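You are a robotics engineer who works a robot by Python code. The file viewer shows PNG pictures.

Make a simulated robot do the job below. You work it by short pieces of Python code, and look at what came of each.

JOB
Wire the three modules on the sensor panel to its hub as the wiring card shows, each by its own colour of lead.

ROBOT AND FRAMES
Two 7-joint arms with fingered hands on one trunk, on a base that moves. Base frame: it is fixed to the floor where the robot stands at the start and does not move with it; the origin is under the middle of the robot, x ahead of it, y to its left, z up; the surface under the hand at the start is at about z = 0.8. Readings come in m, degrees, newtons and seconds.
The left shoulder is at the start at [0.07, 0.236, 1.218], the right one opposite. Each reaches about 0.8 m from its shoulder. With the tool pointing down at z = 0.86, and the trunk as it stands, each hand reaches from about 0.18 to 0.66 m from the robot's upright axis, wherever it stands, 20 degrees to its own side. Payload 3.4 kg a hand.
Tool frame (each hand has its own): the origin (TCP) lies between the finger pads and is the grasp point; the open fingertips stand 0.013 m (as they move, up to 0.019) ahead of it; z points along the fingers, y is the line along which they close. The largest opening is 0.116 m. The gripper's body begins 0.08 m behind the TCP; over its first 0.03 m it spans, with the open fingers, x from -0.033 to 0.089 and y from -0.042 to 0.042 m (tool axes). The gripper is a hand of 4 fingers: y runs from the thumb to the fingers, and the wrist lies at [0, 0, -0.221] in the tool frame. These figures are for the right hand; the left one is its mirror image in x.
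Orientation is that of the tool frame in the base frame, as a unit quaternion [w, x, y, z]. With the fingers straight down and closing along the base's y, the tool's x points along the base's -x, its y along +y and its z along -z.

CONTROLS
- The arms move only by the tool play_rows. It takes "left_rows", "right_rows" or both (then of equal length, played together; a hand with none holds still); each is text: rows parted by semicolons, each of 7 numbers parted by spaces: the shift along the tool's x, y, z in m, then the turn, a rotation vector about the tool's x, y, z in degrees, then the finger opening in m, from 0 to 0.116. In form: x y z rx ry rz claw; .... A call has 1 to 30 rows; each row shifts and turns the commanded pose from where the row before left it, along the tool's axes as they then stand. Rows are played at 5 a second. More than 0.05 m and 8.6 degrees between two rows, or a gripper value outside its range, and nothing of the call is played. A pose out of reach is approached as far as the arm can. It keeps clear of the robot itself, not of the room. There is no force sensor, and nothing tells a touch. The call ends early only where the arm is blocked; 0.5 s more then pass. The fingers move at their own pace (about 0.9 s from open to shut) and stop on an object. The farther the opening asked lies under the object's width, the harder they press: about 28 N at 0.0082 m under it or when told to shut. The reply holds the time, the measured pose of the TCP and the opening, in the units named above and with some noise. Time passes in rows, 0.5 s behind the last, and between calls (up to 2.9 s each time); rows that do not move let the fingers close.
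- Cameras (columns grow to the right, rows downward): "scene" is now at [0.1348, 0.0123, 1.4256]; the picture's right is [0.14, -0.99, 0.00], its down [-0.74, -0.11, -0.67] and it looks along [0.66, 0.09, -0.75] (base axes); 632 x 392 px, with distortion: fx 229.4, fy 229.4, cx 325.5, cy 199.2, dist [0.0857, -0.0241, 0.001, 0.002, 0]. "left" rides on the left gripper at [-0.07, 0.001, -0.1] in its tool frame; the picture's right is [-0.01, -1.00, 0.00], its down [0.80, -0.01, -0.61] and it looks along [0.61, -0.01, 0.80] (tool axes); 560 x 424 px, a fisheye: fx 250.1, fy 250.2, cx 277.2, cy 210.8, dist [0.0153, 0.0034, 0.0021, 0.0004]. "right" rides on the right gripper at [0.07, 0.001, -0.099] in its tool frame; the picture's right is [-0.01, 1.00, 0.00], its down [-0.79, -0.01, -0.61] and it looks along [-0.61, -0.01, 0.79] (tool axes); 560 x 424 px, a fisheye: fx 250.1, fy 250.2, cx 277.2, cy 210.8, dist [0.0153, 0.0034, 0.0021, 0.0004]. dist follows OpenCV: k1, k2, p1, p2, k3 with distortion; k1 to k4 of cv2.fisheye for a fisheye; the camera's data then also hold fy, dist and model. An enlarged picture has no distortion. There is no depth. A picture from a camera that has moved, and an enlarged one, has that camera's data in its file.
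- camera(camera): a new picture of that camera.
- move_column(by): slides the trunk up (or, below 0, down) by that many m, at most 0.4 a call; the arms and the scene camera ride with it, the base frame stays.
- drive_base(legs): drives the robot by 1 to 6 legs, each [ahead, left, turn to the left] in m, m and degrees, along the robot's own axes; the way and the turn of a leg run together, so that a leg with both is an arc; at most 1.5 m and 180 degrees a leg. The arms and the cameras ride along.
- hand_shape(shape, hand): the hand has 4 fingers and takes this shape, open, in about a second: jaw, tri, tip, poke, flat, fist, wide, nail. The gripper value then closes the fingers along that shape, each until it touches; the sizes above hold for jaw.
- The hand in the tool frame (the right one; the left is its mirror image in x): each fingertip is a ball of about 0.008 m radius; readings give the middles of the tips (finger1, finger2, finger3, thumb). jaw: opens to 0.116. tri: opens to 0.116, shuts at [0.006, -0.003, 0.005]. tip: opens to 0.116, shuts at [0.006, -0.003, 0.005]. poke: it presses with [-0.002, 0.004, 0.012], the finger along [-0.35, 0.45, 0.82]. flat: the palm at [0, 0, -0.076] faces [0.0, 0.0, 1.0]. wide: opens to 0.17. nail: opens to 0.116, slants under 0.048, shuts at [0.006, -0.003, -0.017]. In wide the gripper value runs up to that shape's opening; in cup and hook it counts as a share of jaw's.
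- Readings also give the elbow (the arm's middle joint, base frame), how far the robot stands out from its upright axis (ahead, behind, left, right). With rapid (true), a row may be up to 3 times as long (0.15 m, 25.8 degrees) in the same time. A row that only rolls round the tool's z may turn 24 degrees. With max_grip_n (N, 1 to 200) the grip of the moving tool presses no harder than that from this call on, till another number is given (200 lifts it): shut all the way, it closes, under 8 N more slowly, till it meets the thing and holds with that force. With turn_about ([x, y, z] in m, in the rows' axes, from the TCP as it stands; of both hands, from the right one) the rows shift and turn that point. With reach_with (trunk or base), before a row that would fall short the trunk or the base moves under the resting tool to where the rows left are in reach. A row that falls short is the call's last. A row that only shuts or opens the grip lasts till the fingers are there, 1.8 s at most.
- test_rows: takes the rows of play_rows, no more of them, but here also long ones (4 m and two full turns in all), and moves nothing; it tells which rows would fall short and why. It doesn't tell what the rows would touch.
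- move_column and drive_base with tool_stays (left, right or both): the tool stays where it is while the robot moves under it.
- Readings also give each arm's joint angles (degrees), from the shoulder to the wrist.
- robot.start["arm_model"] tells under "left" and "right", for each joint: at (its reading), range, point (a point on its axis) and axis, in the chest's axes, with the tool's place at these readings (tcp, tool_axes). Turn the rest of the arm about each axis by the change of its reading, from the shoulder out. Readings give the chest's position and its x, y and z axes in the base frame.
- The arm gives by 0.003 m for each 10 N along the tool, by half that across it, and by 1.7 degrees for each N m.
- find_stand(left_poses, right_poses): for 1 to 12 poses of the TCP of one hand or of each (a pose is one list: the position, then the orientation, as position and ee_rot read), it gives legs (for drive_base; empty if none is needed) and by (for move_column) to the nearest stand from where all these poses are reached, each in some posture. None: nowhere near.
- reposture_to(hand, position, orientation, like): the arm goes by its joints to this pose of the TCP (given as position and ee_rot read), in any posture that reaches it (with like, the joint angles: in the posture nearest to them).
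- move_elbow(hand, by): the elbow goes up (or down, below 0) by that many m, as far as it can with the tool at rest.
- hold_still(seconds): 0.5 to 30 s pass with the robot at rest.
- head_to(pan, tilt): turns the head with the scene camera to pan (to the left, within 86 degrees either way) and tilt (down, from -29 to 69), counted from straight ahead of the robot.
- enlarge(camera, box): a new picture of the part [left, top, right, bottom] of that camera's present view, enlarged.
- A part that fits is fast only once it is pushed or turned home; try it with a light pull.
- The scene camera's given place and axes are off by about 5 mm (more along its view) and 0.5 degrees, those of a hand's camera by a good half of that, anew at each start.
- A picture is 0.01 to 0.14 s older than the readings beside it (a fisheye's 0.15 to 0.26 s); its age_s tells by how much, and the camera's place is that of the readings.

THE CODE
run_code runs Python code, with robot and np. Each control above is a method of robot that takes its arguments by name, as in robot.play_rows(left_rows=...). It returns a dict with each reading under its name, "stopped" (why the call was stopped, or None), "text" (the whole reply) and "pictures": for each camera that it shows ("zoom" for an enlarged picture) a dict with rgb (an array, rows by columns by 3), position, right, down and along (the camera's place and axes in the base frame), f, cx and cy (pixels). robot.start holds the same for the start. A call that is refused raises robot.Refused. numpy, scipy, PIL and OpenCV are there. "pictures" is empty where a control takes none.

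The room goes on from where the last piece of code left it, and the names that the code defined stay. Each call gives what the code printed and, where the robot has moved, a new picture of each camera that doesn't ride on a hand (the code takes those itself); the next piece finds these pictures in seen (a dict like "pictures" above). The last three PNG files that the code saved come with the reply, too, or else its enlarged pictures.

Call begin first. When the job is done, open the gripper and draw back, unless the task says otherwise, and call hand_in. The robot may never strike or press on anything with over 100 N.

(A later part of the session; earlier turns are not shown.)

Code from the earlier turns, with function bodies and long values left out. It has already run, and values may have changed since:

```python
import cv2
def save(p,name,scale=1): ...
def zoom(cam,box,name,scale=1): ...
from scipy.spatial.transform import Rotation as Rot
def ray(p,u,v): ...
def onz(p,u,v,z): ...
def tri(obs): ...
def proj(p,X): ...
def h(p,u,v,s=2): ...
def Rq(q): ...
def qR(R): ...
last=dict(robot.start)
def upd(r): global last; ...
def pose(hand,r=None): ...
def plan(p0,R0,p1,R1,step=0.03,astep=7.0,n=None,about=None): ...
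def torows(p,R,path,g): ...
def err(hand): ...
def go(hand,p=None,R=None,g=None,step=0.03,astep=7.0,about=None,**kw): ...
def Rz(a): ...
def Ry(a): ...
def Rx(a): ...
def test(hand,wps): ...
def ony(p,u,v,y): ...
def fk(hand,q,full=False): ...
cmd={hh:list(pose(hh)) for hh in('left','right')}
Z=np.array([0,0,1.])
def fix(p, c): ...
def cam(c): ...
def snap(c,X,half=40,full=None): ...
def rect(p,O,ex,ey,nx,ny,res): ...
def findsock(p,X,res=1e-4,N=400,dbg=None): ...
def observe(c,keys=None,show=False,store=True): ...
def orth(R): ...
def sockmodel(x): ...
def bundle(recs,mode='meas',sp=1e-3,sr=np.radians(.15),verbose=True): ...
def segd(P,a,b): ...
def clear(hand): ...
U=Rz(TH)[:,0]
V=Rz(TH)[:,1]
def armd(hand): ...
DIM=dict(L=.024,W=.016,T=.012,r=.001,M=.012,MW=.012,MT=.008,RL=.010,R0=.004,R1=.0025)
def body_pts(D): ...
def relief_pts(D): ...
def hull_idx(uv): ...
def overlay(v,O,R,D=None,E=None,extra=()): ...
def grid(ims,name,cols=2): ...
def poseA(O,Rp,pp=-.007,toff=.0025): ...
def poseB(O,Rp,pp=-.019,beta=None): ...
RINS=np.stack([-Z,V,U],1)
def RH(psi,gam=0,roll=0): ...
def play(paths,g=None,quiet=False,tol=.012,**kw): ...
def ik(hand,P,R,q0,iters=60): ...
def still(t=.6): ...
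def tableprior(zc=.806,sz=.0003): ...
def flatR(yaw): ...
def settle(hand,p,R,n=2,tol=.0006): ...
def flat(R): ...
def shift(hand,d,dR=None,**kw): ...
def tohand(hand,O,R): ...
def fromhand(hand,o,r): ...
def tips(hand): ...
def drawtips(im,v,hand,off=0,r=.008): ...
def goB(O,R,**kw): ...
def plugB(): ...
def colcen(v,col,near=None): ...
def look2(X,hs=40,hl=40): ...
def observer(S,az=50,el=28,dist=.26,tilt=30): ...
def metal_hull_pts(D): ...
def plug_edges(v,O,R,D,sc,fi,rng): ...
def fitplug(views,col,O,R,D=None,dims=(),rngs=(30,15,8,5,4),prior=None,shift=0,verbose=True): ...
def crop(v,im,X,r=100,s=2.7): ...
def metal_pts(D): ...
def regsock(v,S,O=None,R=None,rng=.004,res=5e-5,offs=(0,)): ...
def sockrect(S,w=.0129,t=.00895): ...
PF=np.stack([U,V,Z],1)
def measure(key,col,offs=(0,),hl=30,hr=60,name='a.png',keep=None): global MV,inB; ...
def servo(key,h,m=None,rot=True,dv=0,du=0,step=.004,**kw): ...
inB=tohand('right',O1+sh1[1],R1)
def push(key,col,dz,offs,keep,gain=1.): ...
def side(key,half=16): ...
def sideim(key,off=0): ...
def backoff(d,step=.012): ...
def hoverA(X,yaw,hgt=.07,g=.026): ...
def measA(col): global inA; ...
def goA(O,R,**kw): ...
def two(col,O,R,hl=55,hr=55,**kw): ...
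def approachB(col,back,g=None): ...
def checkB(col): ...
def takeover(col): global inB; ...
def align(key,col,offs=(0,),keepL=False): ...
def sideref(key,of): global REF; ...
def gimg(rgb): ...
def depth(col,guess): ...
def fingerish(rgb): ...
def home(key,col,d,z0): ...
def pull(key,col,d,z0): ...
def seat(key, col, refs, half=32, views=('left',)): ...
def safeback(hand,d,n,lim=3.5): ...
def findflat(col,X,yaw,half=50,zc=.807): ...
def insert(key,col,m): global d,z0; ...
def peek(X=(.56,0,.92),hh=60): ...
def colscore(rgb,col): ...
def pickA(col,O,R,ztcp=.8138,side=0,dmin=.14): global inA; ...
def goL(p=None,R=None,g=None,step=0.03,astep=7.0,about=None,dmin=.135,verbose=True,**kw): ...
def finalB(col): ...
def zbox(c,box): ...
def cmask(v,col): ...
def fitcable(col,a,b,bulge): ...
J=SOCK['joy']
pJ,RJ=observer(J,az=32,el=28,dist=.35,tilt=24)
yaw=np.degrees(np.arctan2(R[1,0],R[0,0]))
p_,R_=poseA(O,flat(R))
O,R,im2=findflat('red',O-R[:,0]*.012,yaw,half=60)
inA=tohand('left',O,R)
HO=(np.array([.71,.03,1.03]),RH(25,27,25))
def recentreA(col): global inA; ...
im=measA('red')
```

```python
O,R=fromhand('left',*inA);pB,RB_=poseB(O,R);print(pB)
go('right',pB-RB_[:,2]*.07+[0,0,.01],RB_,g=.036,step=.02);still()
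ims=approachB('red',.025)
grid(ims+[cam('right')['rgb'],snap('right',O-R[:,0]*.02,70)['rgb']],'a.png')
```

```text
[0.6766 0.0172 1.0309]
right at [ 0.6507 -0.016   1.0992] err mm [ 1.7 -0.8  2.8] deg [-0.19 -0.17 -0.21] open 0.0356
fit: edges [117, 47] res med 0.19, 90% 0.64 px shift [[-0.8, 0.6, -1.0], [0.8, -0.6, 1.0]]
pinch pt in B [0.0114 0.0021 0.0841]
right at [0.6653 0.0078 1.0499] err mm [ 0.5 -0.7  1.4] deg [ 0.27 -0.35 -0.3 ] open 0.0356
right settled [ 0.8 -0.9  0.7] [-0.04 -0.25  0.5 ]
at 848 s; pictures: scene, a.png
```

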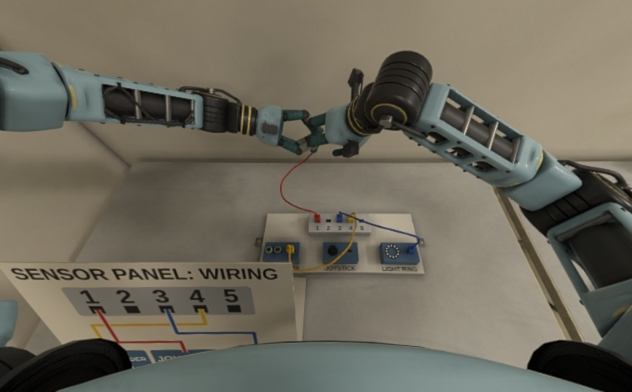

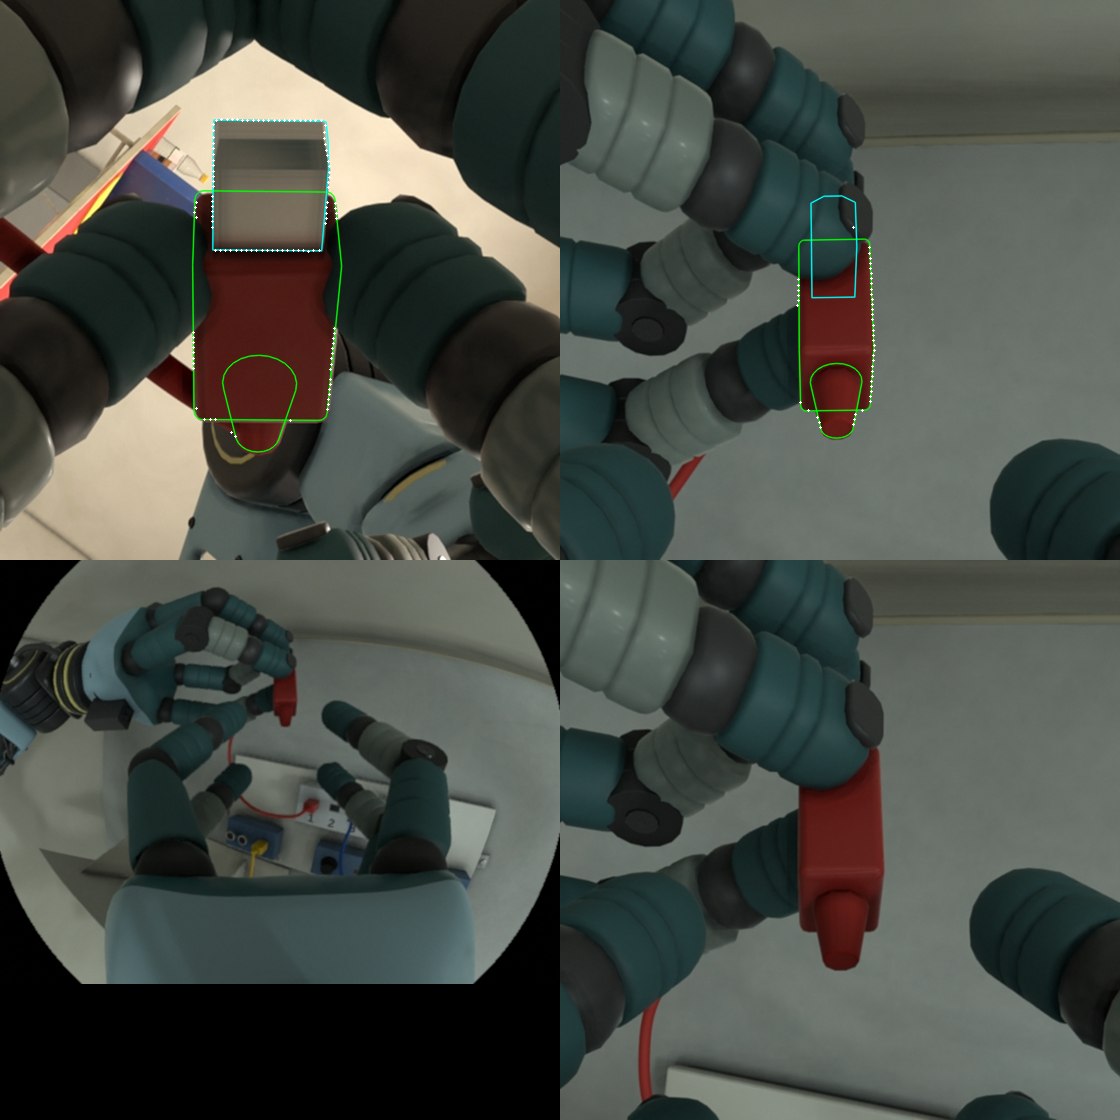

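```python
finalB('red')
```

```text
fit: edges [118, 68] res med 0.17, 90% 0.62 px shift [[-0.8, 1.5, -0.7], [0.8, -1.5, 0.7]]
pinch pt in B [0.0176 0.0016 0.0295]
right at [0.6781 0.0187 1.0299] err mm [ 2.8 -0.2  1.8] deg [ 0.15 -0.41  0.09] open 0.0276
right settled [-0.3  0.7  0.8] [-0.1   0.05 -0.02]
fit: edges [99, 87] res med 0.18, 90% 0.64 px shift [[-1.3, 0.6, -1.1], [1.3, -0.6, 1.1]]
pinch err [ 1.1774 -0.6591  0.6821]
right at [0.6765 0.0183 1.0308] err mm [2.6 0.7 2.1] deg [ 0.07 -0.22 -0.01] open 0.0092
[[0.0189, 0.0112, 0.0039], [-0.0189, 0.003, 0.001], [-0.0187, -0.0056, 0.0022], [0.0194, -0.0112, 0.0037]]
fit: edges [92, 53] res med 0.12, 90% 0.61 px shift [[-1.3, 0.5, -1.1], [1.3, -0.5, 1.1]]
left at [0.7181 0.0405 1.0213] err mm [-1.3  0.5 -2.9] deg [0.08 0.22 0.58] open 0.0304
left at [0.7091 0.0725 1.0349] err mm [-2.6  0.7 -1.7] deg [0.01 0.23 0.62] open 0.0304
  min card dist 0.192 [111.8, 36.7, -142.6, 86.7, 29.8, 45.4, -89.7]
fit: edges [125, 122] res med 0.32, 90% 0.77 px shift [[-0.2, -0.4, -0.9], [0.2, 0.4, 0.9]]
in B [0.0198 0.0003 0.0031] [[ 0.5046 -0.8634  0.0027]
 [-0.0246 -0.0175 -0.9995]
 [ 0.863   0.5043 -0.0301]]
at 856 s; pictures: scene, a.png, b.png
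```

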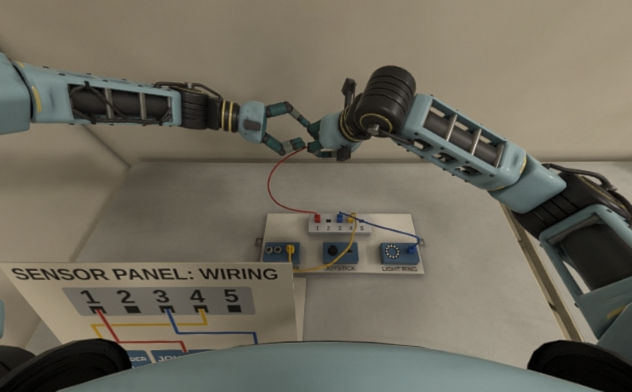

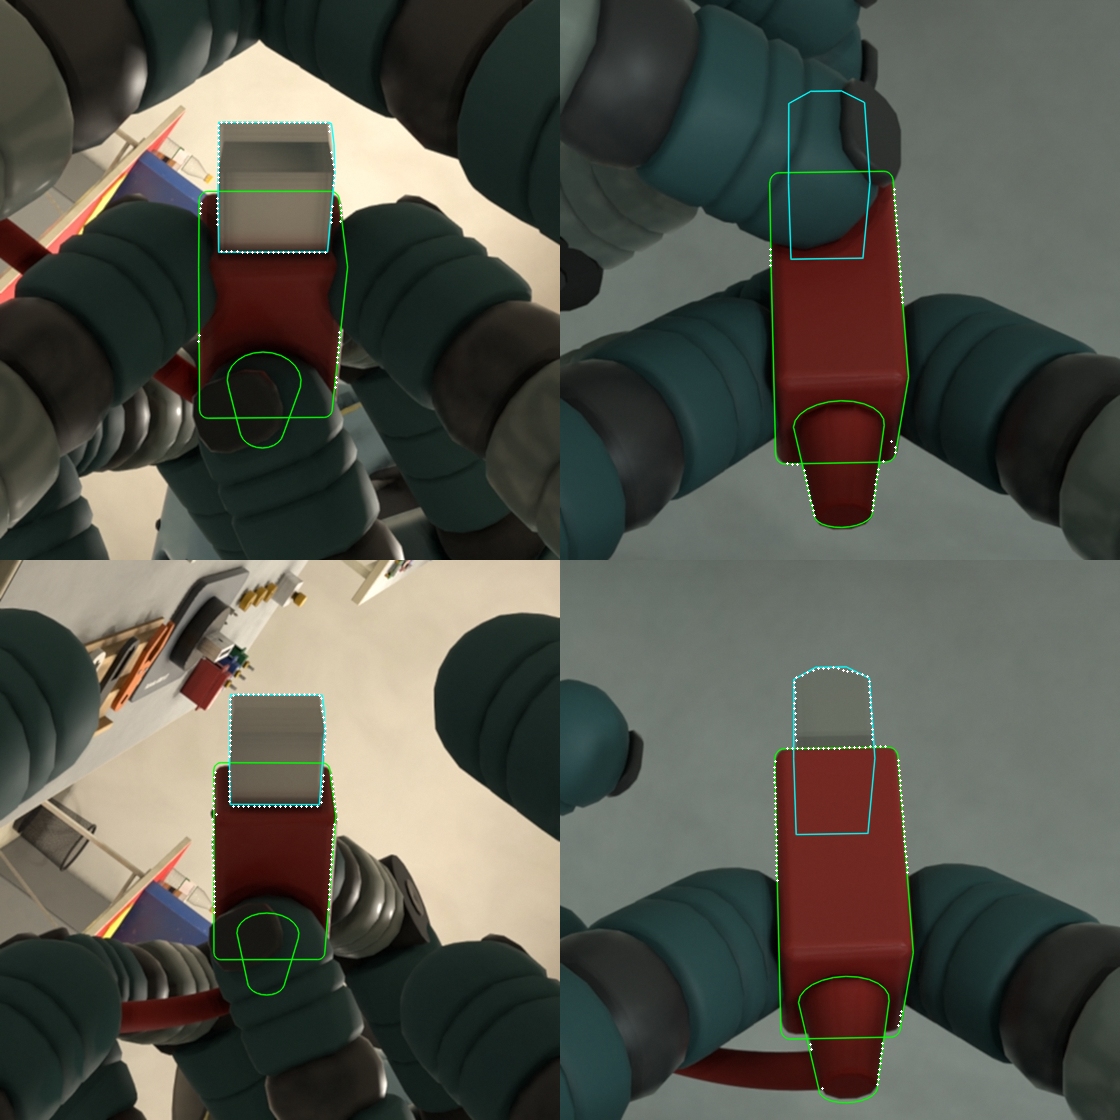

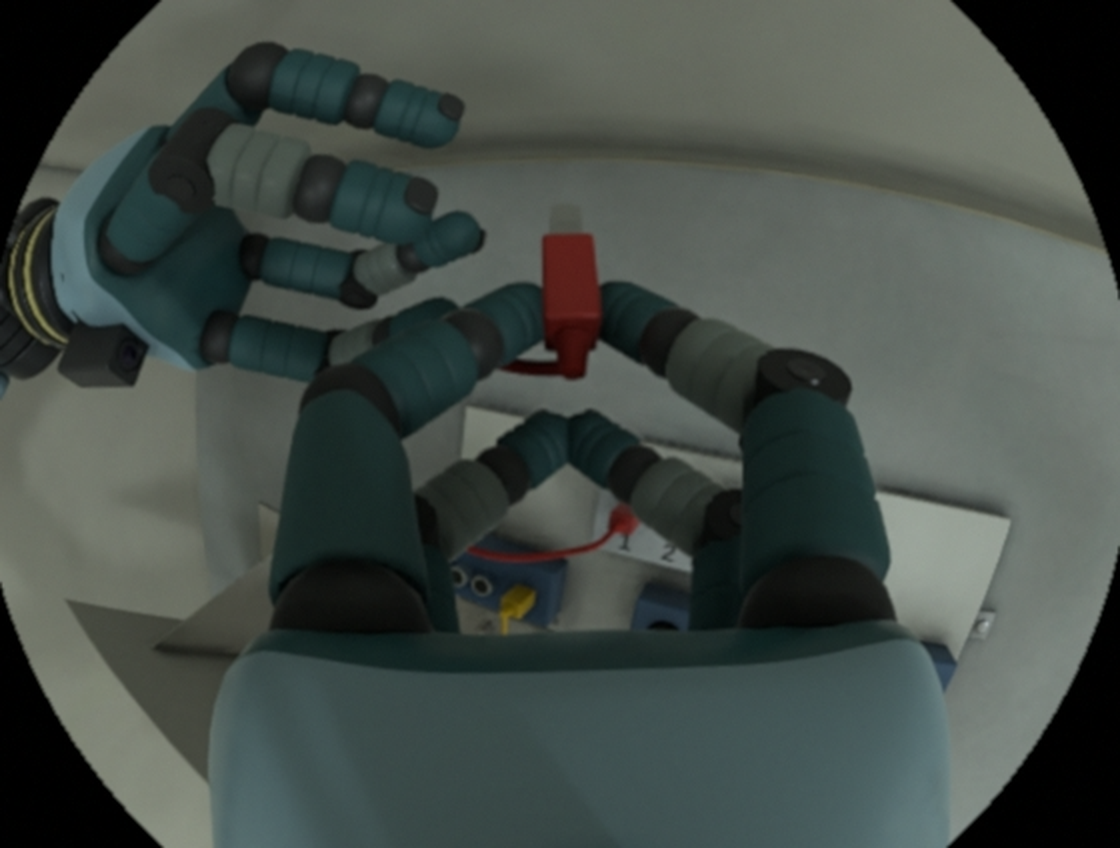

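```python
grid([peek(np.array([.70,.06,1.01]),35),cam('left')['rgb']],'a.png')
```

```text
at 856 s; pictures: a.png
```

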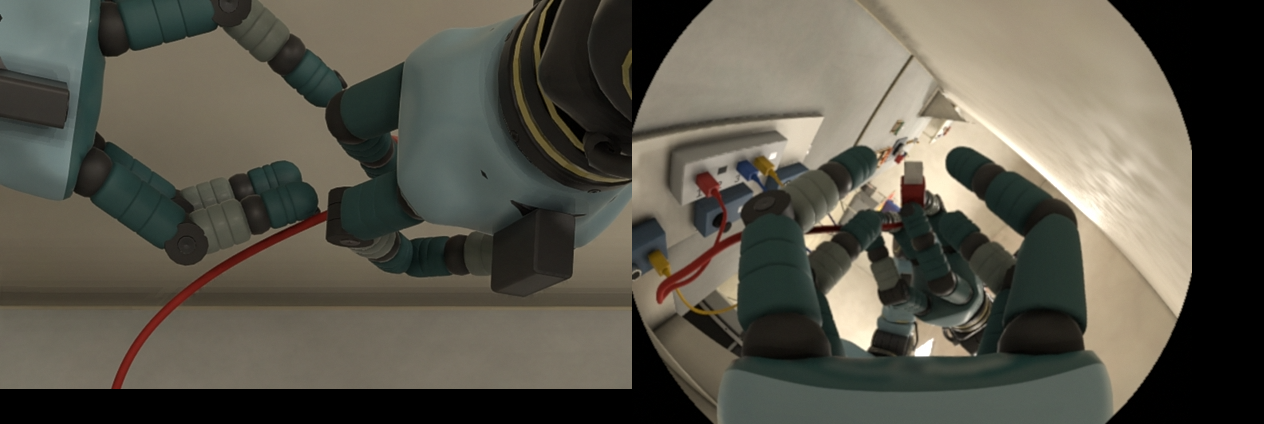

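```python
goL(cmd['left'][0]-cmd['left'][1][:,2]*.07+[0,0,.03])
def JP(u,v,z): return J+(U*u+V*v+Z*z)/1000
def TB(O,R=None):
    R=RINS if R is None else R;Rt=R@inB[1].T;return O-Rt@inB[0],Rt
WP=[JP(150,50,200),JP(50,35,200),JP(-80,0,195),JP(-100,-40,180),JP(-100,-45,50),JP(0,0,45),JP(0,0,-3)]
print(test('right',[TB(w) for w in WP])[:400])
q=last['right_joint angles']
for w in WP:
    q,e,mg,pp=ik('right',*TB(w),q);print(q.round(),round(e,4),mg.round(),pp[3].round(3))
goB(WP[0],RINS,step=.015);still()
grid([peek(np.array([.6,.0,.95]),85),cam('left')['rgb'],cam('right')['rgb']],'a.png')
```

```text
left at [0.6945 0.136  1.0879] err mm [-1.8  0.6 -3.4] deg [0.08 0.22 0.58] open 0.0304
  min card dist 0.198 [115.1, 51.6, -134.2, 88.7, 8.2, 51.3, -72.5]
right hand would fall short: row 3, 4, 5, 6 (row 3: joint 4 at its end (1 is at the shoulder); short by 0.03 m and 0.0 degrees; another posture of the arm reaches the last pose; with reach_with the robot looks for a place from which the rows are in reach)
right fingertips at the last pose, as now bent (base frame): [[0.5, -0.076, 0.859], [0.502, -0.043, 0.88], [0.511, -0.042, 0.88], [0.521, -0.072
[ 82.  30. -71.  94. -81.  79.  61.] 0.0 36.0 [ 0.537 -0.364  1.191]
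[ 87.  43. -78. 120. -78.  71.  75.] 0.0 24.0 [ 0.513 -0.422  1.213]
[ 88.  60. -76. 144. -79.  66.  90.] 0.0548 0.0 [ 0.465 -0.483  1.22 ]
[ 80.  79. -71. 144. -75.  65.  78.] 0.1277 0.0 [ 0.388 -0.534  1.214]
[  48.   75.  -80.  144. -113.   56.   74.] 0.0802 0.0 [ 0.383 -0.529  1.157]
[  56.   54.  -78.  130. -104.   62.   71.] 0.0 14.0 [ 0.457 -0.465  1.12 ]
[  50.   52.  -80.  125. -110.   58.   68.] 0.0 19.0 [ 0.449 -0.461  1.1  ]
right at [0.6506 0.0082 1.076 ] err mm [ 2.1 -1.5  1.6] deg [ 0.07 -0.21  0.32] open 0.0093
at 861 s; pictures: scene, a.png
```

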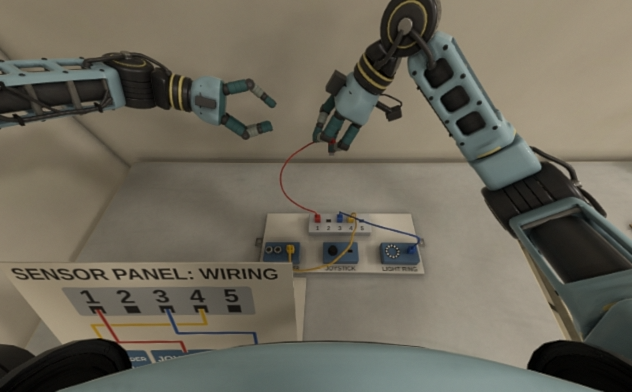

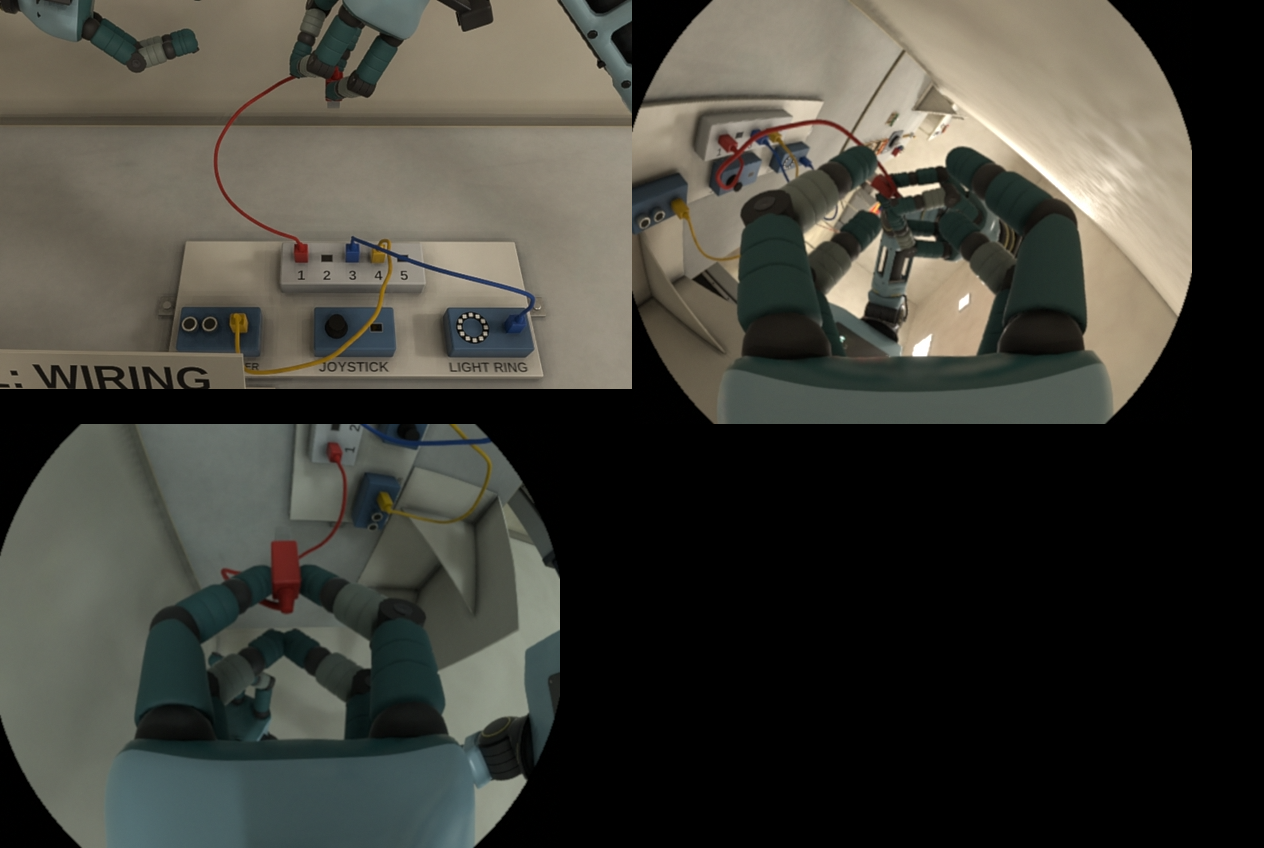

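```python
def RL(a,b=0,c=0): return Rot.from_rotvec(Z*np.radians(c)).as_matrix()@Rot.from_rotvec(V*np.radians(b)).as_matrix()@Rot.from_rotvec(-U*np.radians(a)).as_matrix()@RINS
for a,b in ((30,0),(30,8),(25,12),(35,10)):
    W2=[(JP(50,35,200),RL(a*.6,b*.5)),(JP(-70,5,200),RL(a,b)),(JP(-100,-35,185),RL(a,b)),(JP(-100,-40,55),RL(a*.8,b)),(JP(-50,-25,50),RL(a*.4,b*.5)),(JP(0,0,45),RINS),(JP(0,0,-3),RINS)]
    print(a,b,test('right',[TB(*w) for w in W2]).split('\n')[0][:200])
    q=last['right_joint angles']
    for w in W2:
        p_,R_=TB(*w);q,e,mg,pp=ik('right',p_,R_,q);print('   ',q.round(),round(e,4),mg.round(),'wrist',((p_-R_[:,2]*.221-J)@PF*1000).round(),'cam',((p_+R_@[.08,0,-.1]-J)@PF*1000).round())
```

```text
30 0 right hand would fall short: row 4, 5 (row 4: joint 4 at its end (1 is at the shoulder); short by 0.114 m and 5.0 degrees; another posture of the arm reaches the last pose; with reach_with the robot l
    [100.  29. -88. 112. -76.  81.  83.] 0.0 32.0 wrist [ 57.  12. 441.] cam [ 54. -40. 306.]
    [116.  25. -95. 131. -67.  79. 103.] 0.0 13.0 wrist [-63.  33. 441.] cam [-66. -46. 319.]
    [116.  33. -96. 143. -69.  77. 106.] 0.0 1.0 wrist [-93.  -7. 426.] cam [-96. -86. 304.]
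    [  83.   40. -105.  144. -109.   77.  107.] 0.0111 0.0 wrist [-93. -37. 297.] cam [ -96. -103.  168.]
    [  70.   52.  -92.  140. -110.   70.   88.] 0.0 4.0 wrist [-43. -73. 287.] cam [ -46. -111.  147.]
    [  61.   54.  -83.  130. -103.   59.   72.] 0.0 14.0 wrist [  7. -96. 267.] cam [   4. -104.  123.]
    [  52.   53.  -82.  126. -110.   57.   68.] 0.0 18.0 wrist [  7. -96. 219.] cam [   4. -104.   75.]
30 8 every row is in reach
    [ 99.  28. -88. 108. -73.  82.  80.] 0.0 33.0 wrist [ 74.  12. 440.] cam [ 61. -40. 305.]
    [113.  26. -96. 126. -61.  80.  96.] 0.0 18.0 wrist [-30.  33. 437.] cam [-50. -46. 318.]
    [112.  34. -97. 138. -64.  79.  99.] 0.0 6.0 wrist [-60.  -7. 422.] cam [-80. -86. 303.]
    [  82.   42. -102.  140.  -99.   76.   98.] 0.0 4.0 wrist [-59. -37. 294.] cam [ -81. -103.  167.]
    [  70.   51.  -91.  137. -104.   70.   85.] 0.0 7.0 wrist [-26. -73. 286.] cam [ -40. -111.  147.]
    [  61.   54.  -83.  130. -103.   59.   72.] 0.0 14.0 wrist [  7. -96. 267.] cam [   4. -104.  123.]
    [  52.   52.  -82.  126. -110.   57.   68.] 0.0 18.0 wrist [  7. -96. 219.] cam [   4. -104.   75.]
25 12 every row is in reach
    [ 96.  30. -86. 108. -72.  82.  79.] 0.0 33.0 wrist [ 82.  -0. 438.] cam [ 64. -45. 301.]
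    [108.  31. -93. 126. -61.  79.  93.] 0.0 18.0 wrist [-13.  12. 435.] cam [-43. -56. 311.]
    [107.  40. -94. 138. -63.  79.  95.] 0.0 6.0 wrist [-43. -28. 420.] cam [-73. -96. 296.]
    [ 77.  47. -98. 138. -96.  74.  91.] 0.0 6.0 wrist [-43. -54. 290.] cam [ -74. -111.  160.]
    [  68.   53.  -89.  136. -101.   69.   81.] 0.0 8.0 wrist [-18. -81. 284.] cam [ -37. -114.  144.]
    [  60.   54.  -82.  130. -103.   60.   72.] 0.0 14.0 wrist [  7. -96. 267.] cam [   4. -104.  123.]
    [  52.   52.  -82.  126. -110.   57.   68.] 0.0 18.0 wrist [  7. -96. 219.] cam [   4. -104.   75.]
35 10 every row is in reach
    [102.  26. -91. 105. -71.  83.  80.] 0.0 32.0 wrist [ 78.  25. 440.] cam [ 63. -34. 309.]
    [114.  21. -98. 121. -58.  82.  95.] 0.0 23.0 wrist [-22.  54. 432.] cam [-45. -36. 321.]
    [114.  29. -99. 133. -60.  80.  98.] 0.0 11.0 wrist [-52.  14. 417.] cam [-75. -76. 306.]
    [  85.   37. -104.  136.  -94.   77.   99.] 0.0 8.0 wrist [-51. -20. 291.] cam [-76. -95. 170.]
    [  73.   49.  -93.  135. -102.   71.   86.] 0.0 9.0 wrist [-22. -64. 287.] cam [ -38. -107.  150.]
    [  62.   54.  -84.  130. -103.   59.   72.] 0.0 14.0 wrist [  7. -96. 267.] cam [   4. -104.  123.]
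    [  52.   53.  -83.  126. -110.   56.   68.] 0.0 18.0 wrist [  7. -96. 219.] cam [   4. -104.   75.]
at 861 s; pictures: scene
```

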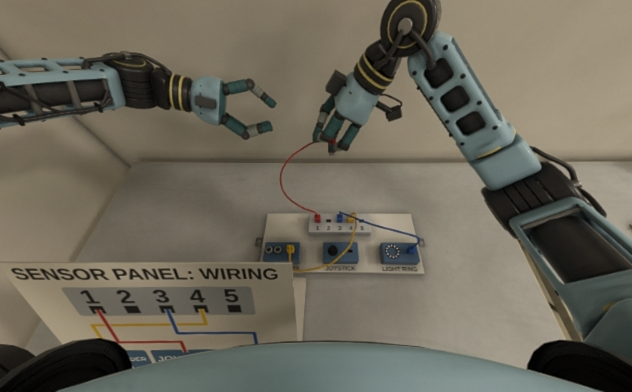

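```python
goB(JP(50,35,200),RL(21,5),step=.015)
goB(JP(-65,5,200),RL(35,10),step=.015);still()
clear('right')
grid([peek(np.array([.52,-.03,.95]),90),cam('left')['rgb'],cam('right')['rgb']],'a.png')
```

```text
right at [ 0.5539 -0.0093  1.0673] err mm [ 1.9 -1.9  0.7] deg [ 0.17 -0.36 -0.07] open 0.0093
right at [ 0.4436 -0.049   1.06  ] err mm [ 1.6 -2.3  0.6] deg [-0.06 -0.35  0.21] open 0.0093
right card dist: upper 0.360 fore 0.232 hand 0.086 elbow [ 0.548 -0.32   1.233] q [91.4, 21.0, -80.7, 121.5, -71.4, 99.9, 102.3]
at 867 s; pictures: scene, a.png
```

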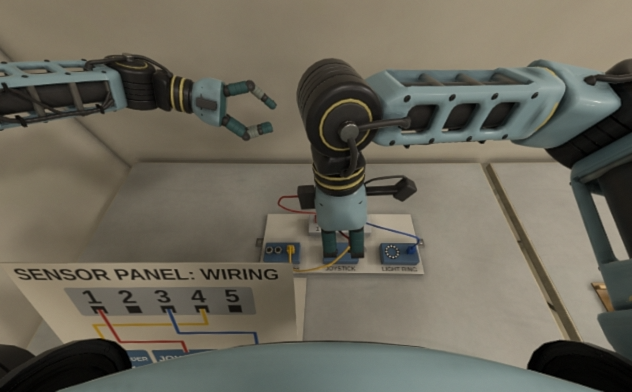

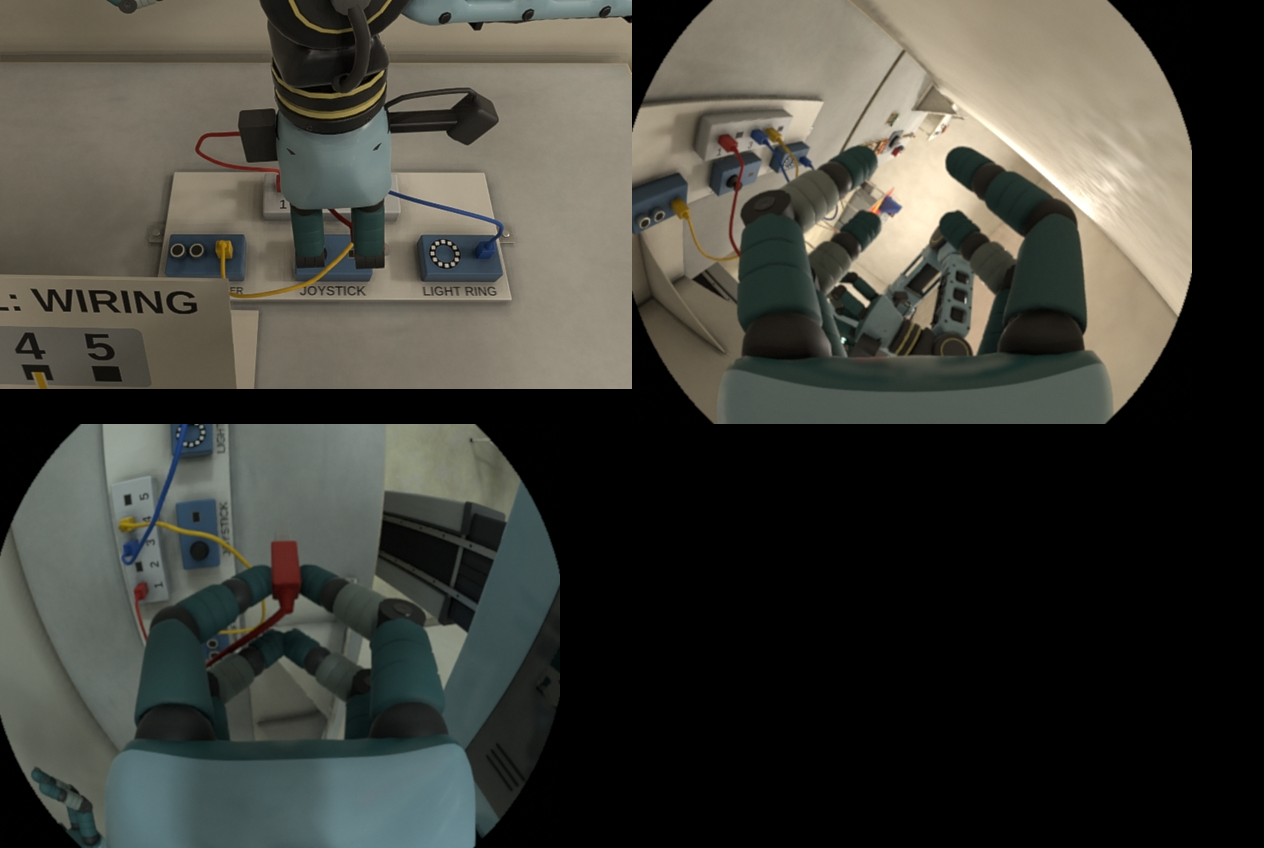

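```python
goL(np.array([.70,.10,1.0]),RJ,g=.06,step=.02,dmin=.15);goL(pJ,RJ,step=.015,dmin=.15)
W2=[(JP(-95,-40,180),RL(33,10)),(JP(-100,-45,115),RL(30,11)),(JP(-100,-45,55),RL(28,12))]
print(test('right',[TB(*w) for w in W2]).split('\n')[0])
for w in W2[:2]: goB(*w,step=.012)
still();clear('right')
grid([peek(np.array([.50,-.05,.93]),80),cam('left')['rgb'],cam('right')['rgb'],snap('left',JP(0,0,90),100)['rgb']],'a.png')
```

```text
left at [0.6983 0.0998 0.9986] err mm [-1.7 -0.2 -1.4] deg [-0.38  0.06  0.68] open 0.0597
  min card dist 0.175 [104.7, 10.9, -126.7, 49.8, -34.9, 87.1, -31.1]
left at [0.6635 0.0554 0.9436] err mm [-2.4  0.3 -0.6] deg [-0.13  0.03  0.65] open 0.0597
  min card dist 0.169 [100.4, 12.1, -124.3, 62.4, -40.5, 75.5, -23.3]
every row is in reach
right at [ 0.42   -0.0969  1.0403] err mm [ 1.8 -1.2 -0.2] deg [ 0.19 -0.15  0.07] open 0.0093
right at [ 0.4168 -0.1032  0.9755] err mm [ 2.2 -1.  -1.4] deg [ 0.11 -0.28  0.05] open 0.0093
right card dist: upper 0.365 fore 0.189 hand 0.131 elbow [ 0.526 -0.397  1.187] q [82.7, 37.6, -89.6, 138.1, -84.9, 89.1, 100.3]
at 878 s; pictures: scene, a.png
```

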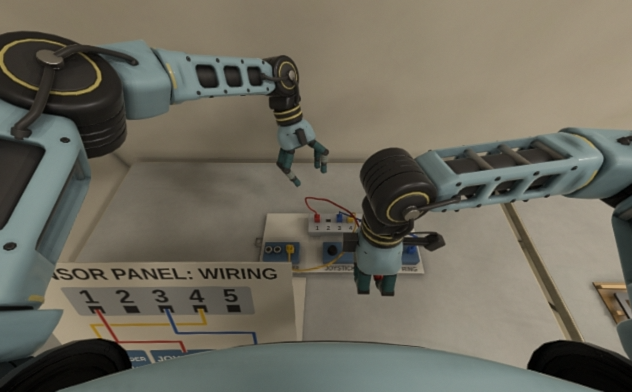

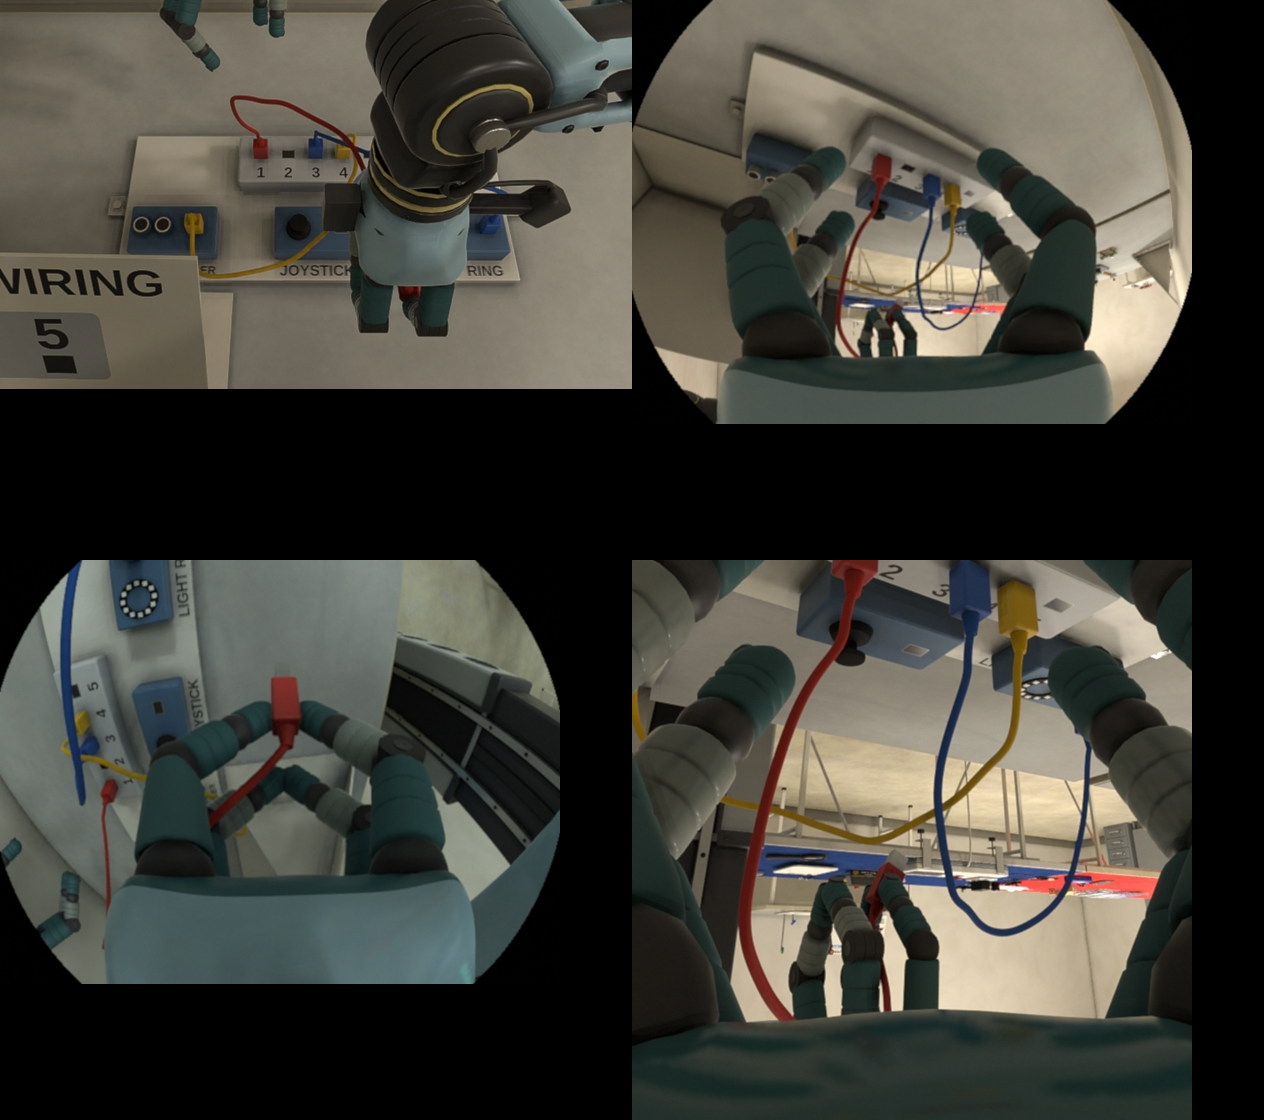

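```python
W3=[(JP(-100,-45,32),RL(26,11)),(JP(-60,-32,30),RL(14,6)),(JP(-30,-18,30),RL(5,2)),(JP(0,0,28),RINS)]
print(test('right',[TB(*w) for w in W3]).split('\n')[0])
ims=[]
for w in W3[:2]:
    goB(*w,step=.008,astep=3);still();ims+=[cam('left')['rgb'],cam('right')['rgb']]
clear('right');grid(ims+[peek(np.array([.52,-.05,.93]),75)],'a.png')
```

```text
every row is in reach
right at [ 0.4189 -0.1041  0.8954] err mm [ 3.7 -0.5 -0.5] deg [-0.06 -0.46 -0.03] open 0.0093
right at [ 0.4567 -0.0919  0.8994] err mm [ 4.1 -1.  -0.1] deg [ 0.34 -0.49 -0.22] open 0.0093
right card dist: upper 0.366 fore 0.205 hand 0.125 elbow [ 0.483 -0.454  1.151] q [71.1, 51.1, -96.1, 136.0, -104.9, 68.4, 85.3]
at 884 s; pictures: scene, a.png
```

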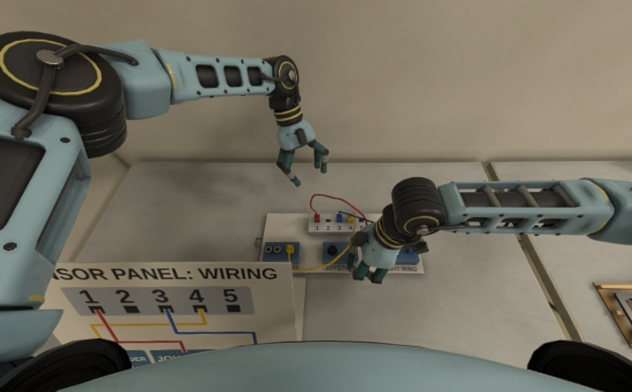

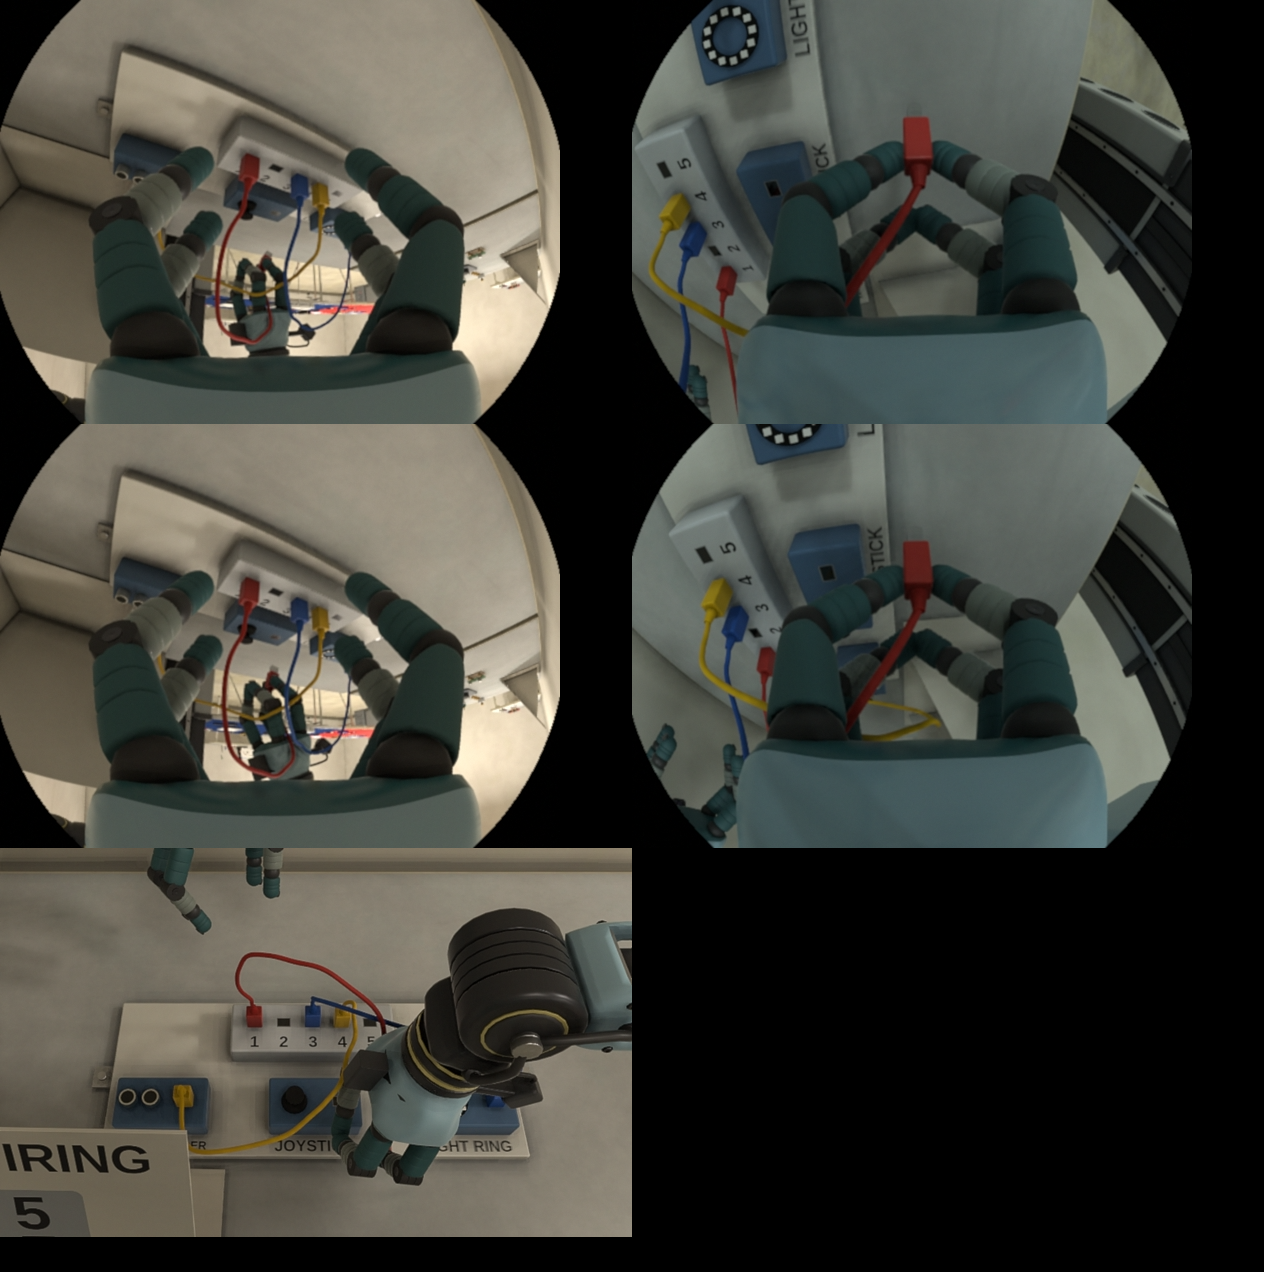

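```python
ims=[]
for w in W3[2:]:
    goB(*w,step=.006,astep=2);still();ims+=[snap('left',JP(0,0,70),100)['rgb'],cam('right')['rgb']]
    e=err('right')[0]
    if np.linalg.norm(e)>7: print('lag',e);break
grid(ims+[peek(np.array([.52,-.05,.93]),75)],'a.png')
```

```text
right at [ 0.4822 -0.0797  0.9023] err mm [ 2.8 -1.9 -0.5] deg [ 0.16 -0.33 -0.01] open 0.0093
right at [ 0.5096 -0.0608  0.9028] err mm [ 3.5 -1.8  0.4] deg [ 0.07 -0.29 -0.03] open 0.0093
at 889 s; pictures: scene, a.png
```

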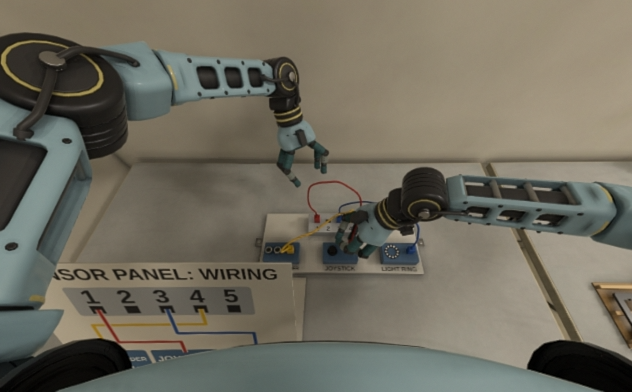

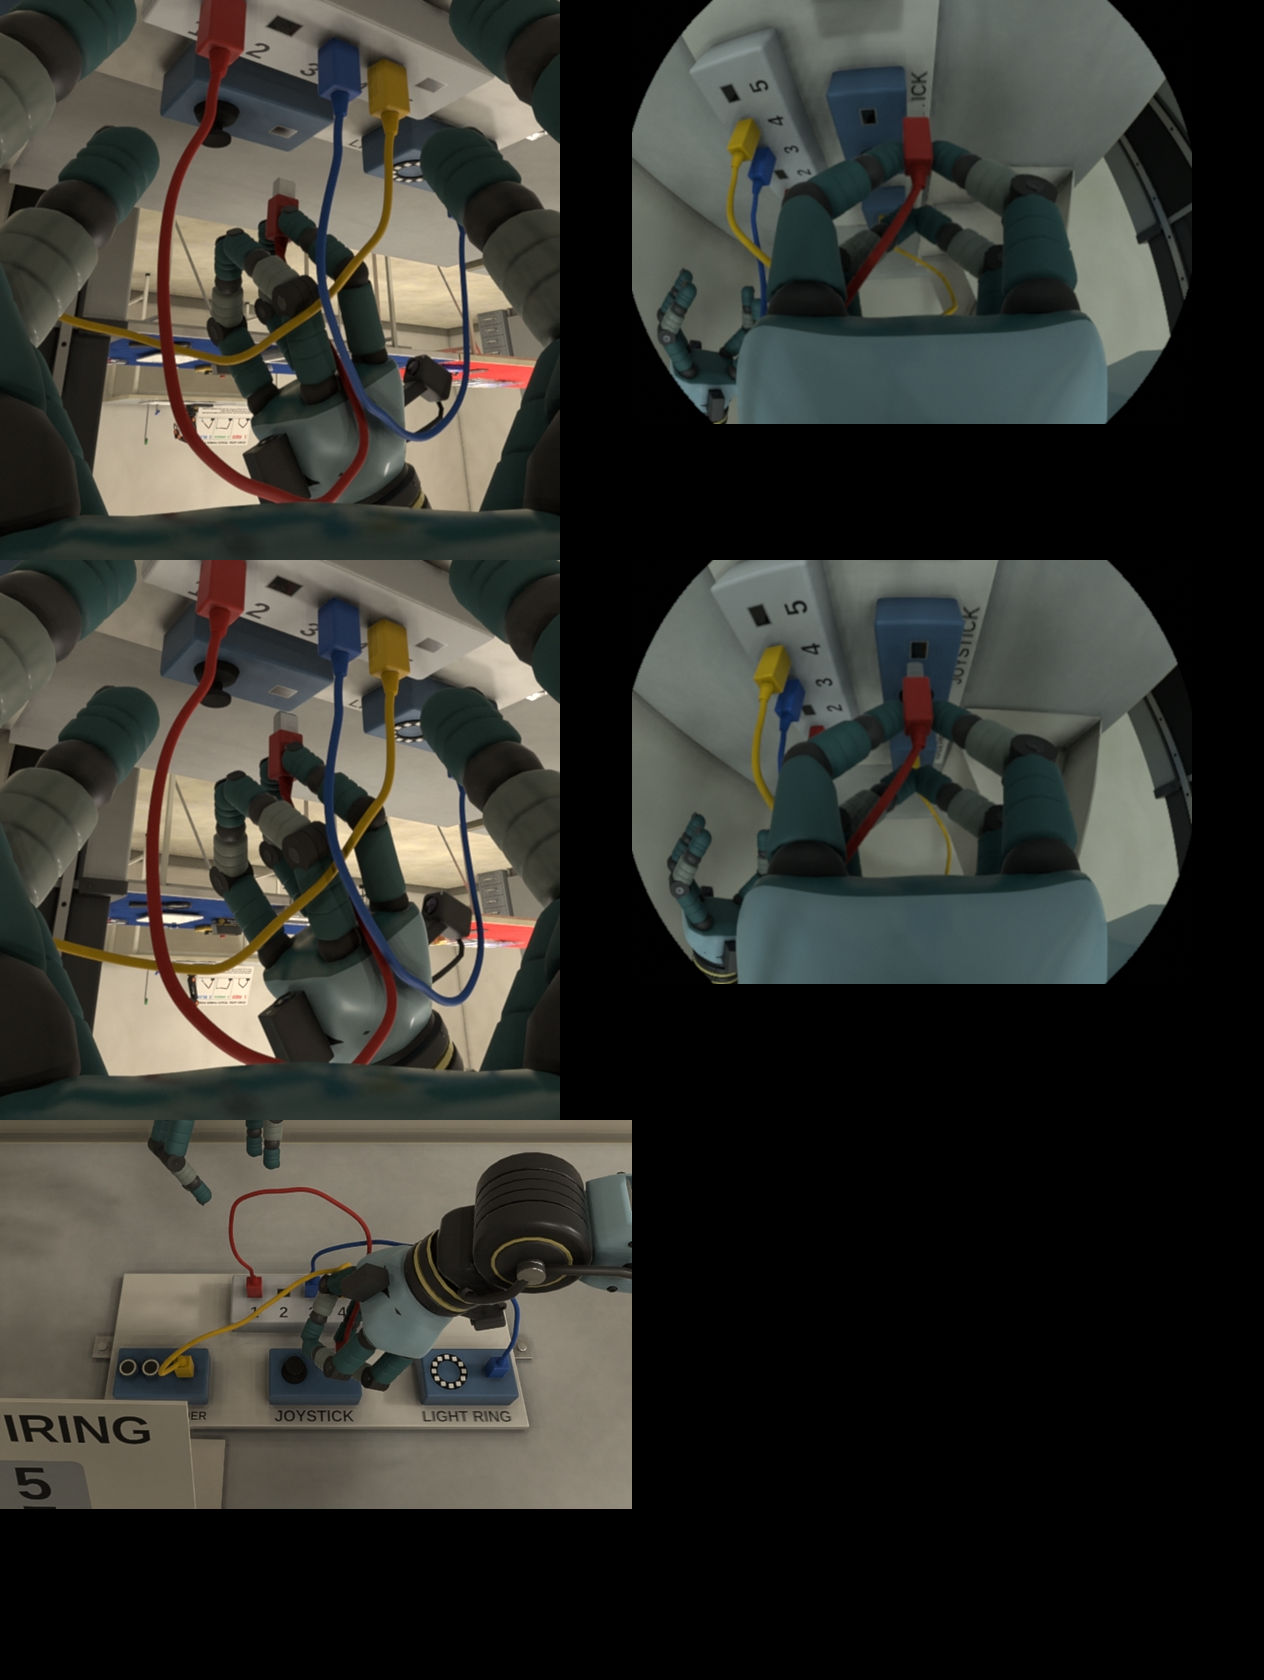

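```python
m=measure('joy','red',offs=(0,),hl=28)
```

```text
fit: edges [89, 92] res med 0.29, 90% 0.79 px shift [[0.0, -0.0, -0.1], [-0.0, 0.0, 0.1]]
cam offs [[1.4, 1.1], [-0.15, 0.9]] TIP uvz mm [ 3.2   0.16 16.19] ang uvz [ 0.52 -0.38 -0.52]
at 889 s; pictures: a.png
```

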